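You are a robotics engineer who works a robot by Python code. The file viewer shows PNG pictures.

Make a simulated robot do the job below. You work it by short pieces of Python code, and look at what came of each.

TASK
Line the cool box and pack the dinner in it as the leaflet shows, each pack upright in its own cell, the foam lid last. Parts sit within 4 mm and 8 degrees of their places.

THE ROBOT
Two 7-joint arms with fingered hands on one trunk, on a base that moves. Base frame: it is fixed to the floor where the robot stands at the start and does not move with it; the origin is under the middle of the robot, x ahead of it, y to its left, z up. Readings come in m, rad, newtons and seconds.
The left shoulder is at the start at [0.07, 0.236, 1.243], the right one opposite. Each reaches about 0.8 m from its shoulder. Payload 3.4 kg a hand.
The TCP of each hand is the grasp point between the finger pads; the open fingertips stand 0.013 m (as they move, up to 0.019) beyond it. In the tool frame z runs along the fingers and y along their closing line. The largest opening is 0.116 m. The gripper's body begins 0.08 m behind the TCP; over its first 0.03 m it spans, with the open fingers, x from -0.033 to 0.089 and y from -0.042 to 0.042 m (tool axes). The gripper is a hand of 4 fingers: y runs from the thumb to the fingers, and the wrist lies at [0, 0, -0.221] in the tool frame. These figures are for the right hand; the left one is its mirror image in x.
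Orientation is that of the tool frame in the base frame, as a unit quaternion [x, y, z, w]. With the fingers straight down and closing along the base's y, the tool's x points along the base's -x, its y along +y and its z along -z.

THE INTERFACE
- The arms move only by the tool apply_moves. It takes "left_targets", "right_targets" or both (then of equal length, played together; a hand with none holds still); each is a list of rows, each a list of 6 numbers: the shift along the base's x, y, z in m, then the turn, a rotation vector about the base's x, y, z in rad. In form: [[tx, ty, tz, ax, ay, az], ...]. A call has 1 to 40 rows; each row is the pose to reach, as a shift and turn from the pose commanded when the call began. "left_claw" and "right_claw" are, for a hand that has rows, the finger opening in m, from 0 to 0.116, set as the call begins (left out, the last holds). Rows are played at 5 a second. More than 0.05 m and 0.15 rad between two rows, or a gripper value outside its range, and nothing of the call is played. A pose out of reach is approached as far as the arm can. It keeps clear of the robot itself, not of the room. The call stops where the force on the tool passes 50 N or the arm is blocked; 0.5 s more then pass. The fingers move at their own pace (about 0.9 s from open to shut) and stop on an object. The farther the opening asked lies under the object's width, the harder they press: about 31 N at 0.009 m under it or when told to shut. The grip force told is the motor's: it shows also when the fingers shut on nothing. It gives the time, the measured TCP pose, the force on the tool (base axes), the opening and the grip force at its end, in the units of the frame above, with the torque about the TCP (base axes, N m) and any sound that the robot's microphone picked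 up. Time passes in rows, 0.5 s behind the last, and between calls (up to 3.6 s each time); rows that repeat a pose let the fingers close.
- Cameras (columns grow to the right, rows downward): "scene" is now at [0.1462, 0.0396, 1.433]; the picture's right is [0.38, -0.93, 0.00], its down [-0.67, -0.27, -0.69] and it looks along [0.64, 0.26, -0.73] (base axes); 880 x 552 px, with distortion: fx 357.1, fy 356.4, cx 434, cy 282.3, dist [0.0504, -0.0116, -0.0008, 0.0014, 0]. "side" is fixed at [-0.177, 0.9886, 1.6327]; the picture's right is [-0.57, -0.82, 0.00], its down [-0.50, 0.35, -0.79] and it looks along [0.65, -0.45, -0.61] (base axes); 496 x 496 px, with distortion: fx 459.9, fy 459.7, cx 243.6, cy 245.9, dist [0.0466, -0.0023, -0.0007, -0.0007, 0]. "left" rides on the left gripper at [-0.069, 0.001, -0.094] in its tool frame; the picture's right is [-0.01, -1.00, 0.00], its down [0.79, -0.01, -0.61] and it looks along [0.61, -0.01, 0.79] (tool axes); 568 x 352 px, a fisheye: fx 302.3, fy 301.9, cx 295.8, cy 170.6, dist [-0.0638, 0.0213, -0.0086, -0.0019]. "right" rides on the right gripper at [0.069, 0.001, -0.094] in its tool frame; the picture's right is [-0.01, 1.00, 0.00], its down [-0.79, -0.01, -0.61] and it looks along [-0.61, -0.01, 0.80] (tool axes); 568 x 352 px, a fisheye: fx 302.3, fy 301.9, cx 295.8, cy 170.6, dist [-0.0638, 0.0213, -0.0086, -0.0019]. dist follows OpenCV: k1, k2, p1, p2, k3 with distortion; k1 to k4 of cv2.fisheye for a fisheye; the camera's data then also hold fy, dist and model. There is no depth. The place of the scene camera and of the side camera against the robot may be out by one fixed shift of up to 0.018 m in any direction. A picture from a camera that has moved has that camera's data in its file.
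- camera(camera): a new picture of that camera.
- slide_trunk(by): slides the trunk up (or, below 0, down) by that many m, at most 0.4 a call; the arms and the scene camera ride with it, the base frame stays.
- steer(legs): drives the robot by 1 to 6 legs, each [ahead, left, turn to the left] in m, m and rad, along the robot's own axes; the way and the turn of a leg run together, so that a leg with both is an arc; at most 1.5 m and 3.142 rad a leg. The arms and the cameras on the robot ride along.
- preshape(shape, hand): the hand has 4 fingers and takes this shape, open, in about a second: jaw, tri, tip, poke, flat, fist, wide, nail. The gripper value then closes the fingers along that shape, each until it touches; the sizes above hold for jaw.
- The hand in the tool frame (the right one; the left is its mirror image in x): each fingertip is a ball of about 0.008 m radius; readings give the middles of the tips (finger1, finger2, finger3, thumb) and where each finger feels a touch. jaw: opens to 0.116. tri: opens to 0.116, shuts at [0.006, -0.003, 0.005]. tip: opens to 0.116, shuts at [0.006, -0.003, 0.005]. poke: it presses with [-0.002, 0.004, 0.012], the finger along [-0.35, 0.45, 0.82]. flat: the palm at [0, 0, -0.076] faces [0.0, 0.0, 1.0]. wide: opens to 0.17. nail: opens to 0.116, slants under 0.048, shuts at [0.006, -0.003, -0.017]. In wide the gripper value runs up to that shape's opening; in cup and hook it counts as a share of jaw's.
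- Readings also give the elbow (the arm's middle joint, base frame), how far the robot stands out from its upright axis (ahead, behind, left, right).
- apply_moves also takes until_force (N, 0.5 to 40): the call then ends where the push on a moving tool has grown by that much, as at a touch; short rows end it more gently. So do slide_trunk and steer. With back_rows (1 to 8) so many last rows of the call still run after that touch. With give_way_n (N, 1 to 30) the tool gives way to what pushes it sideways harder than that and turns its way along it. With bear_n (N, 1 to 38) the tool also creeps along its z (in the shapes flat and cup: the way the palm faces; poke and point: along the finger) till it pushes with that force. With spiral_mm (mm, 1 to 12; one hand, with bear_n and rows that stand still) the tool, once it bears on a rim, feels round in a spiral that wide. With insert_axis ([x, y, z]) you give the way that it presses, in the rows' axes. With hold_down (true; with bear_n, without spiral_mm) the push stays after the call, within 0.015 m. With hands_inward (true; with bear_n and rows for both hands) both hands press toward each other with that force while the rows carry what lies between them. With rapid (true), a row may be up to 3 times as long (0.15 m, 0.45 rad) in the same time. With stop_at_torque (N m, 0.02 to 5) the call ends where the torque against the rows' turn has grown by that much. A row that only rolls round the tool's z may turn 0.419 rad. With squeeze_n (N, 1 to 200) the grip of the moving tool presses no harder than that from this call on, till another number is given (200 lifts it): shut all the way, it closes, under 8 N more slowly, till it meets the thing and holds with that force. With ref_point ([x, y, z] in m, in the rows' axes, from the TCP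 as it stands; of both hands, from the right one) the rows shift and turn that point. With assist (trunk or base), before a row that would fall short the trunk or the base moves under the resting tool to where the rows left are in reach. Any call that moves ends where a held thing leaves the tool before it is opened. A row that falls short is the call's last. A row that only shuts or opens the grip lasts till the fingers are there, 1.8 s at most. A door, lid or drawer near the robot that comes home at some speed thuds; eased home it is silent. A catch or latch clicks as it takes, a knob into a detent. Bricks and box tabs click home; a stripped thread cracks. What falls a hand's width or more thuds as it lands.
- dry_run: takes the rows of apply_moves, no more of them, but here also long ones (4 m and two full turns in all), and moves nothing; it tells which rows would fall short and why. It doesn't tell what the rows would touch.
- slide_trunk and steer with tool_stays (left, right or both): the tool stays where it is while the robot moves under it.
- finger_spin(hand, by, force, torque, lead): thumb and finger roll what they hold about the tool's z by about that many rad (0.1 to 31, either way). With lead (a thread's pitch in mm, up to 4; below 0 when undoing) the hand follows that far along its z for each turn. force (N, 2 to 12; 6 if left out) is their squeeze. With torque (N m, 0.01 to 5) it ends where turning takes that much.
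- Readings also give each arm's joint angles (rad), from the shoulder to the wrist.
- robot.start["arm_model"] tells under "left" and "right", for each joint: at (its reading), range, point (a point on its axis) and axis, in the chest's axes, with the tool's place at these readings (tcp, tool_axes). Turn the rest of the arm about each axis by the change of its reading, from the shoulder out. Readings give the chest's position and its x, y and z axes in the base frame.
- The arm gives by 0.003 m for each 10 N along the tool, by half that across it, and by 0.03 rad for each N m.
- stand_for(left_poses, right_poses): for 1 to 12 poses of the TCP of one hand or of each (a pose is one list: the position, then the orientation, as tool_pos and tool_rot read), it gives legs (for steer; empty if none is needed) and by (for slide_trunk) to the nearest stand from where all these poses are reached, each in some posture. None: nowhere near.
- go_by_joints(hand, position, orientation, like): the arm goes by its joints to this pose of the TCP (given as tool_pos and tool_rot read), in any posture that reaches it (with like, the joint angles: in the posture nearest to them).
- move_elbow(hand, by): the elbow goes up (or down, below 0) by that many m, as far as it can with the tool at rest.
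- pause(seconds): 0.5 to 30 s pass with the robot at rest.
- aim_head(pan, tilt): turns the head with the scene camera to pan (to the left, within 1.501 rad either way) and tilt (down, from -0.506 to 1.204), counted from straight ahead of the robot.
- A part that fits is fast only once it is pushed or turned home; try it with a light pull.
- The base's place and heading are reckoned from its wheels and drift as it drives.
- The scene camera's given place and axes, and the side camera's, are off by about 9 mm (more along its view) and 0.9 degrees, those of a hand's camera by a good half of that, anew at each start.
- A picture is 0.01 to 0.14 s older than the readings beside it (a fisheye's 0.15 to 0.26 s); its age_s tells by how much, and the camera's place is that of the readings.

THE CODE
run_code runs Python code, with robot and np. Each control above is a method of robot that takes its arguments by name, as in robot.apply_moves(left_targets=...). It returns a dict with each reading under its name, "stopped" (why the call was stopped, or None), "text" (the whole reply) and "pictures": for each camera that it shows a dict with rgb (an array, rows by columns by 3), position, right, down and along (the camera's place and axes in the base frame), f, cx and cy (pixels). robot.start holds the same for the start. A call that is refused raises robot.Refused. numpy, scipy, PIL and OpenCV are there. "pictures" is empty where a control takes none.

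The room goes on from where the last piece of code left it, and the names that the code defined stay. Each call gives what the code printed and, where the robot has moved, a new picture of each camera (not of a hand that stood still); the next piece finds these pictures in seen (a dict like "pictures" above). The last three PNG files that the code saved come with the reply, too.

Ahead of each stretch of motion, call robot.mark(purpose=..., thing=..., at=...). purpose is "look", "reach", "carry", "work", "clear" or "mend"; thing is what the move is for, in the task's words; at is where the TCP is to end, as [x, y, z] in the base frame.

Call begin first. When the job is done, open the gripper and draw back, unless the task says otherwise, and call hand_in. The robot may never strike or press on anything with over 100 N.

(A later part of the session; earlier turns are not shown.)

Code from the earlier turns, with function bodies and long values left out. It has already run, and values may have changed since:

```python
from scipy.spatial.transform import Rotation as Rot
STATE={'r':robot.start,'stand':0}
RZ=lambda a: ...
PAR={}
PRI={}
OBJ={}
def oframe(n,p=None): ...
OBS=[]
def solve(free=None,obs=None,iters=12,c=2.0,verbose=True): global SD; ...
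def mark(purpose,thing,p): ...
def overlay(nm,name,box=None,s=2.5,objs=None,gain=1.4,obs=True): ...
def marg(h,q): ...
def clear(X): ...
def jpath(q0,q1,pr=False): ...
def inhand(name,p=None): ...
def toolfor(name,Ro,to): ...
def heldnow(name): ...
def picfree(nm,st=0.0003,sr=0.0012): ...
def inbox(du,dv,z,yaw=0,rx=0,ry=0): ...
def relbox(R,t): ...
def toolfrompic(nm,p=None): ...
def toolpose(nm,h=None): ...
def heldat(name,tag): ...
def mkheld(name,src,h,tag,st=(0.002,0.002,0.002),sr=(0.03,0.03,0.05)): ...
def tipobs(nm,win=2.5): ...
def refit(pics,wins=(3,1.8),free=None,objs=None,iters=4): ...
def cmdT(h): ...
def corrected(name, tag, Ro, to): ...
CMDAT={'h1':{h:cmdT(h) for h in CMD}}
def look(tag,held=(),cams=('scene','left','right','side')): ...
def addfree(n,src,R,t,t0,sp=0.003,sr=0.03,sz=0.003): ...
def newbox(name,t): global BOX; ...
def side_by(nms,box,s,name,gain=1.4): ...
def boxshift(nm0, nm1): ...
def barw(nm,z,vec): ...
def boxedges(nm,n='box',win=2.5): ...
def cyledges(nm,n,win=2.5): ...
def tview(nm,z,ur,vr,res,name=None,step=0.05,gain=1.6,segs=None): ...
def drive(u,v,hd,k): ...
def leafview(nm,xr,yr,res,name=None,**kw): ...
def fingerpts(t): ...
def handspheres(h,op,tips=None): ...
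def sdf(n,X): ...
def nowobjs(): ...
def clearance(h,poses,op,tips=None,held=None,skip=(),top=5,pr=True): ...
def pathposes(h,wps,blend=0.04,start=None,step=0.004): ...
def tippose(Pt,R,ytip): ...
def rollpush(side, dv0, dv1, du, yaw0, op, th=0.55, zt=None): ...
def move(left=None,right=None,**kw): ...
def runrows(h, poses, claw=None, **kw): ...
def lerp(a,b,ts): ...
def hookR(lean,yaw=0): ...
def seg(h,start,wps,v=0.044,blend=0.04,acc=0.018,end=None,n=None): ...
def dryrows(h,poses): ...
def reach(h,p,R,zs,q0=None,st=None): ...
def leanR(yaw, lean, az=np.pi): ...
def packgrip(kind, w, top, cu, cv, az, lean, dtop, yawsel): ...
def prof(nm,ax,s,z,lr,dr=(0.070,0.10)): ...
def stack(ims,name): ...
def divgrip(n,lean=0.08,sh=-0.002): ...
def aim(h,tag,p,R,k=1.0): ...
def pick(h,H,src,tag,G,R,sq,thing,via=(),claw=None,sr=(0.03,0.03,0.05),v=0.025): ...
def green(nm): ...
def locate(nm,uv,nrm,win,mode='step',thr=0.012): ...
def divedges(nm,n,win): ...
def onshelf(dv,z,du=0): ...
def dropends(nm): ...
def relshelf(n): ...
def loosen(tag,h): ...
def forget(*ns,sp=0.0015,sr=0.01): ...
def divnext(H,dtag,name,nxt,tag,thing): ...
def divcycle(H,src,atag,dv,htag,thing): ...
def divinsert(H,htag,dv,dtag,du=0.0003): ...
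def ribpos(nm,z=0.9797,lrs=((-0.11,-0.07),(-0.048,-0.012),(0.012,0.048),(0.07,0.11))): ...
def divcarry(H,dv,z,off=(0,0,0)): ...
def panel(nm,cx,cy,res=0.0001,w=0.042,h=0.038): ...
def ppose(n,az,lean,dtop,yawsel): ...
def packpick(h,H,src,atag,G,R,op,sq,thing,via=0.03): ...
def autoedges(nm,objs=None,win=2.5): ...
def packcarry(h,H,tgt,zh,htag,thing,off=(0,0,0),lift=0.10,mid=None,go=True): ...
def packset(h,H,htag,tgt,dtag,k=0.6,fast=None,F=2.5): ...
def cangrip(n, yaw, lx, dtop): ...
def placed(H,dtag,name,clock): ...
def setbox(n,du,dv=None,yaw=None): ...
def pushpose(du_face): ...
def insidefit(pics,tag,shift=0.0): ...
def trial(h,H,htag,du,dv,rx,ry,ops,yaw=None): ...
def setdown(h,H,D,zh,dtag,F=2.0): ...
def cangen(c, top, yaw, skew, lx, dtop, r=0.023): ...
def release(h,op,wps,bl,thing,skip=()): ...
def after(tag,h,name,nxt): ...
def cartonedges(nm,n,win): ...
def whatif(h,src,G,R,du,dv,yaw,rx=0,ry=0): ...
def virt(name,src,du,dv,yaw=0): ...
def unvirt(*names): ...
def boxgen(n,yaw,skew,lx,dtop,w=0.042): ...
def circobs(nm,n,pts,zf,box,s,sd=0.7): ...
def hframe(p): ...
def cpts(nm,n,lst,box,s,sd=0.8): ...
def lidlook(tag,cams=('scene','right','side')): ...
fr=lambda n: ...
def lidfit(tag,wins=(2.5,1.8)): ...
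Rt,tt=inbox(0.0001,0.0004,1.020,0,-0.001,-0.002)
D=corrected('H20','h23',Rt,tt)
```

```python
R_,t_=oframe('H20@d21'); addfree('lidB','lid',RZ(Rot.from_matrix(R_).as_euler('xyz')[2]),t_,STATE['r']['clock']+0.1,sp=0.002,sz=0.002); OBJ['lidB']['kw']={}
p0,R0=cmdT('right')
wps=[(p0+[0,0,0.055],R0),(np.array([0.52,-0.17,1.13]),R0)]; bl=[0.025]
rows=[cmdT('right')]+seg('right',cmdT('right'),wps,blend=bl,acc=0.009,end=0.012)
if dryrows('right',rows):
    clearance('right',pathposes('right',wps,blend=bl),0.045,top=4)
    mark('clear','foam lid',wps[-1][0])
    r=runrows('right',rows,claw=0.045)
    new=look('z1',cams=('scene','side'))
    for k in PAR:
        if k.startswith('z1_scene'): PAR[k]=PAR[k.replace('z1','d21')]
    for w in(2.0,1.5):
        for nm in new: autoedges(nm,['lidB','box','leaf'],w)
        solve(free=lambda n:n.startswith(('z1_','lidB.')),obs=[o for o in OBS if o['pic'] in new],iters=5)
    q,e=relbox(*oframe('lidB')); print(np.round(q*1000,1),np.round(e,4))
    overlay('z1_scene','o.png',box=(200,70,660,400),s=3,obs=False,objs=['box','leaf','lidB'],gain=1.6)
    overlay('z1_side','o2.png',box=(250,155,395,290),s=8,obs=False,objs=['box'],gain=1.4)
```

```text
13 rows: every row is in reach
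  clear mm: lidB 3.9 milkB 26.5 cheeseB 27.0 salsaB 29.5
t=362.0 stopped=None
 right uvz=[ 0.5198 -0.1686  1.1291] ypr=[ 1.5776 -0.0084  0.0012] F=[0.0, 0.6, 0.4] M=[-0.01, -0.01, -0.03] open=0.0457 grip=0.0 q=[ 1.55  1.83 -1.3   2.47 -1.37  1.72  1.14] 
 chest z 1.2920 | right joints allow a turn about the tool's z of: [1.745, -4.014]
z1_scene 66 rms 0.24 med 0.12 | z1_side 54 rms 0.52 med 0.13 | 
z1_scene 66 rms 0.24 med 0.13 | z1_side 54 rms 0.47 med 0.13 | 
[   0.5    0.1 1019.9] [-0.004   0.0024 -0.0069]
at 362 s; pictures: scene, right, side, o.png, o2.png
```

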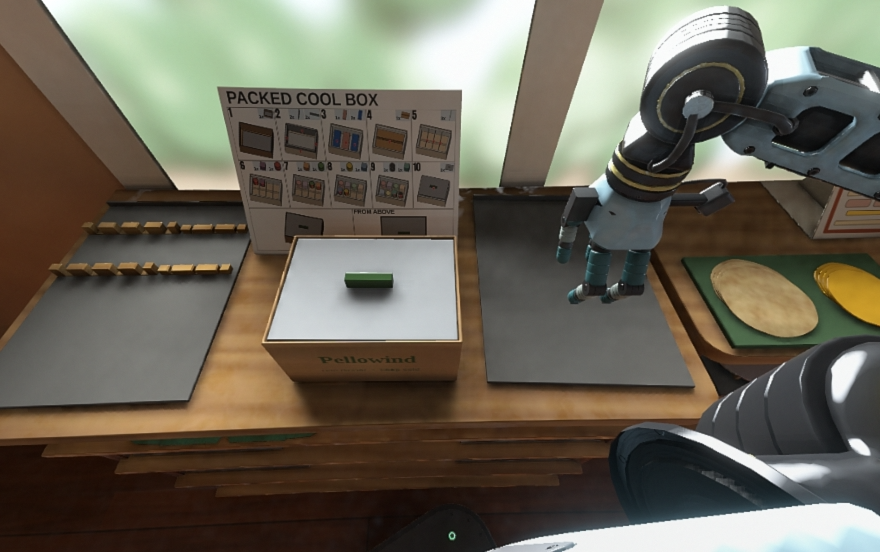

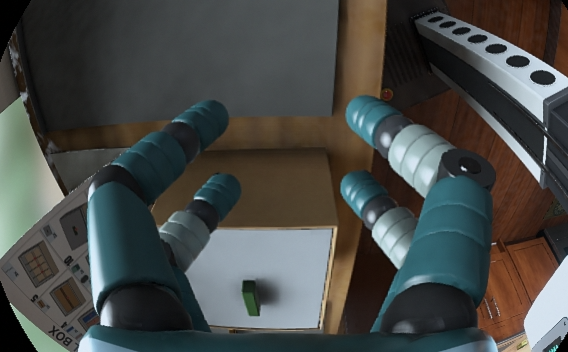

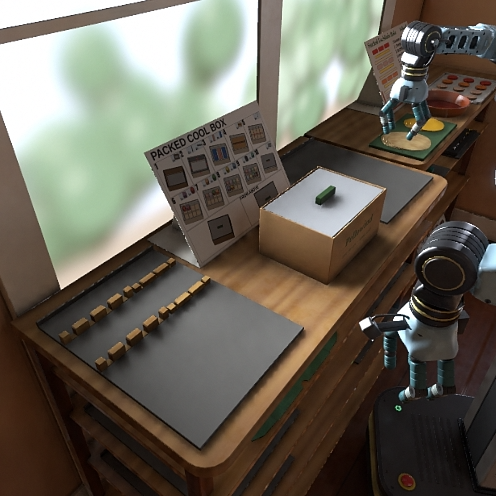

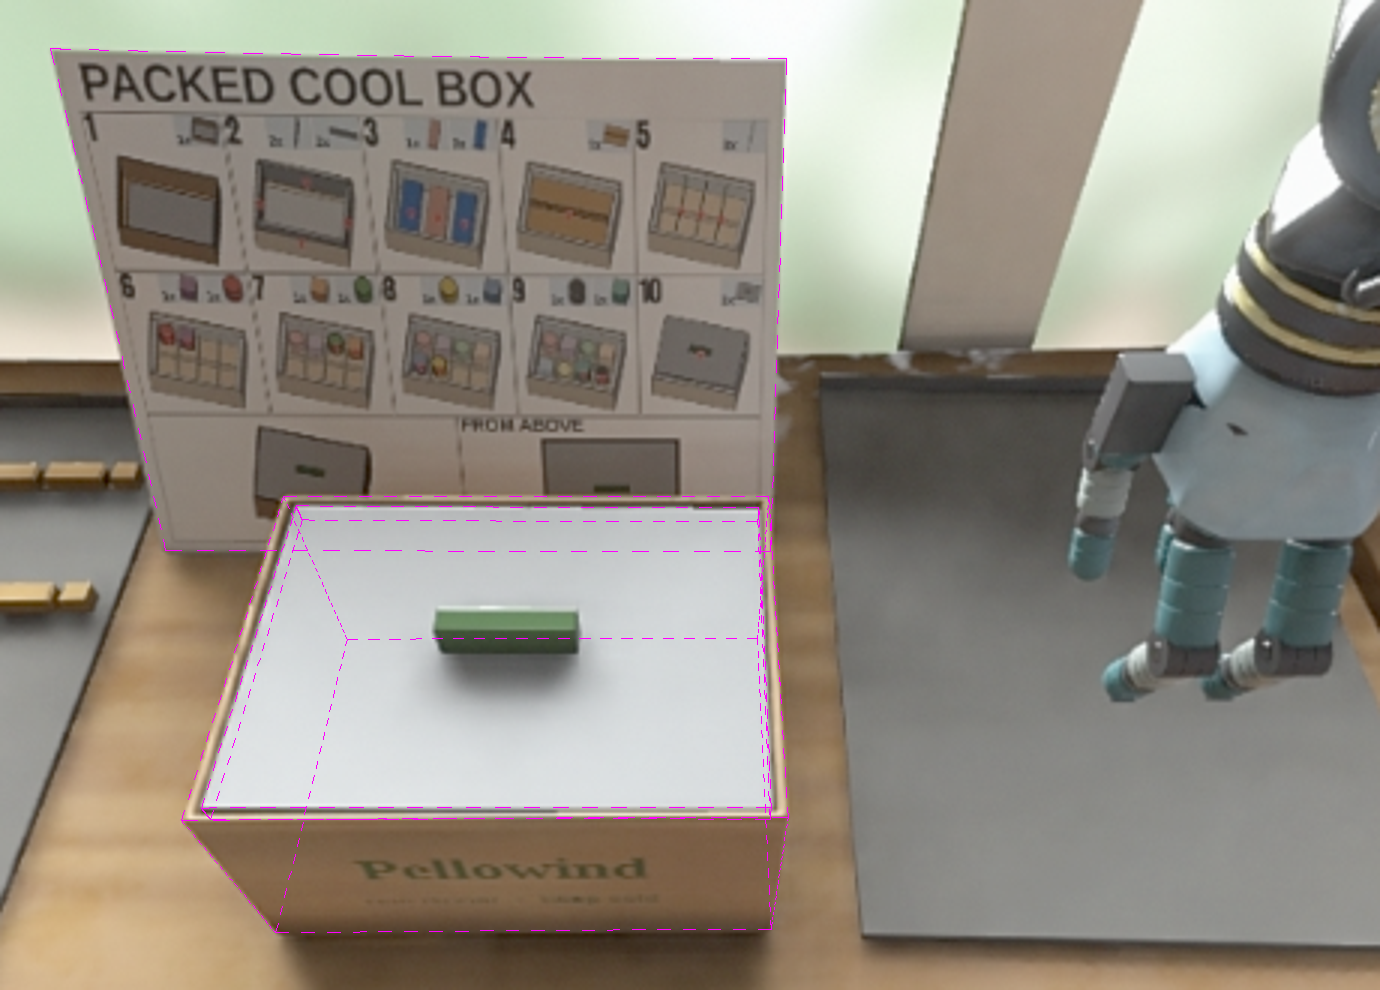

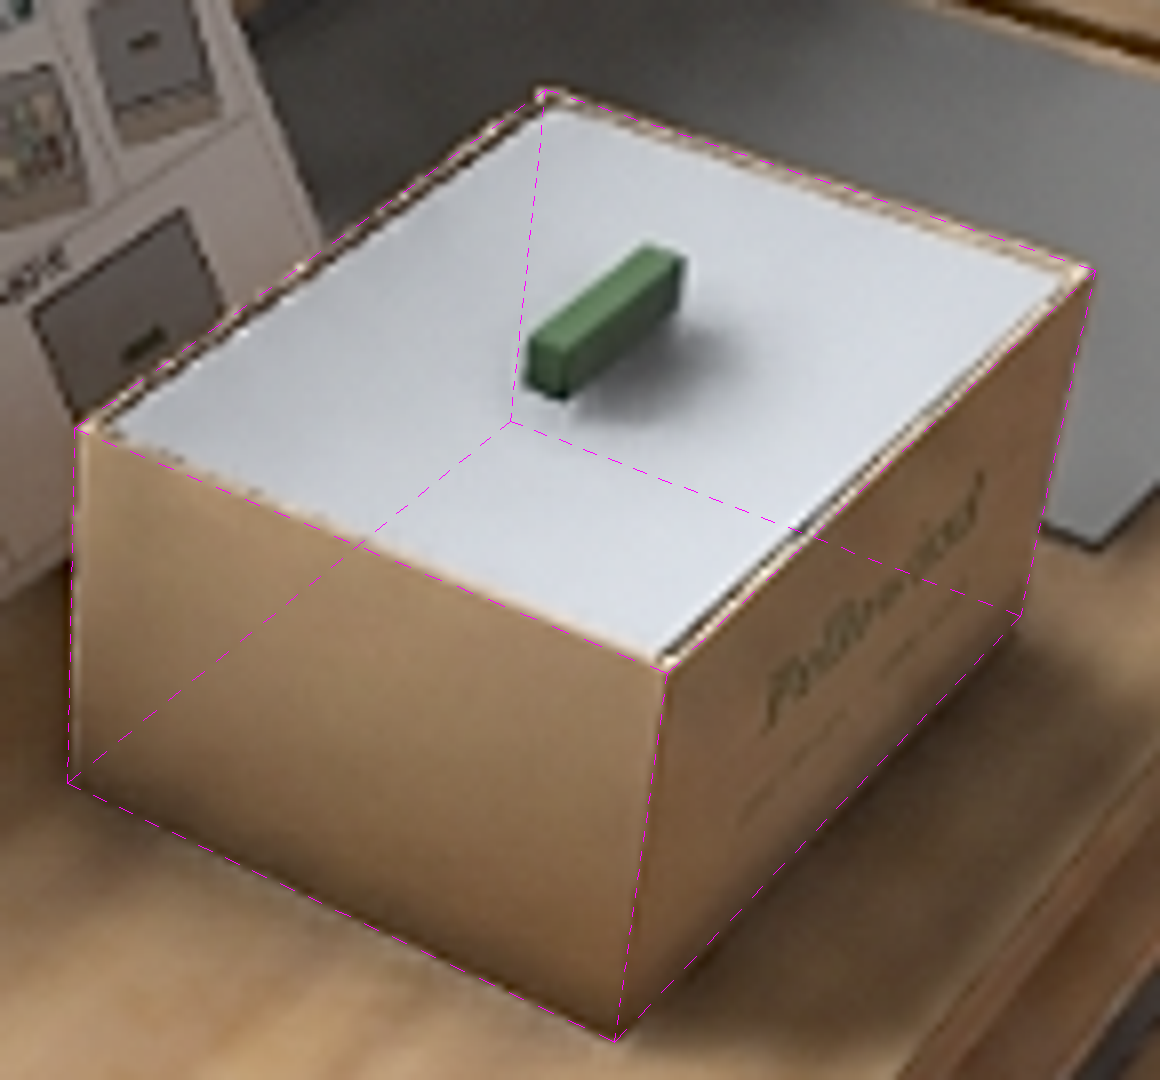

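Request:
hand_in()

```text
Handed in.
```

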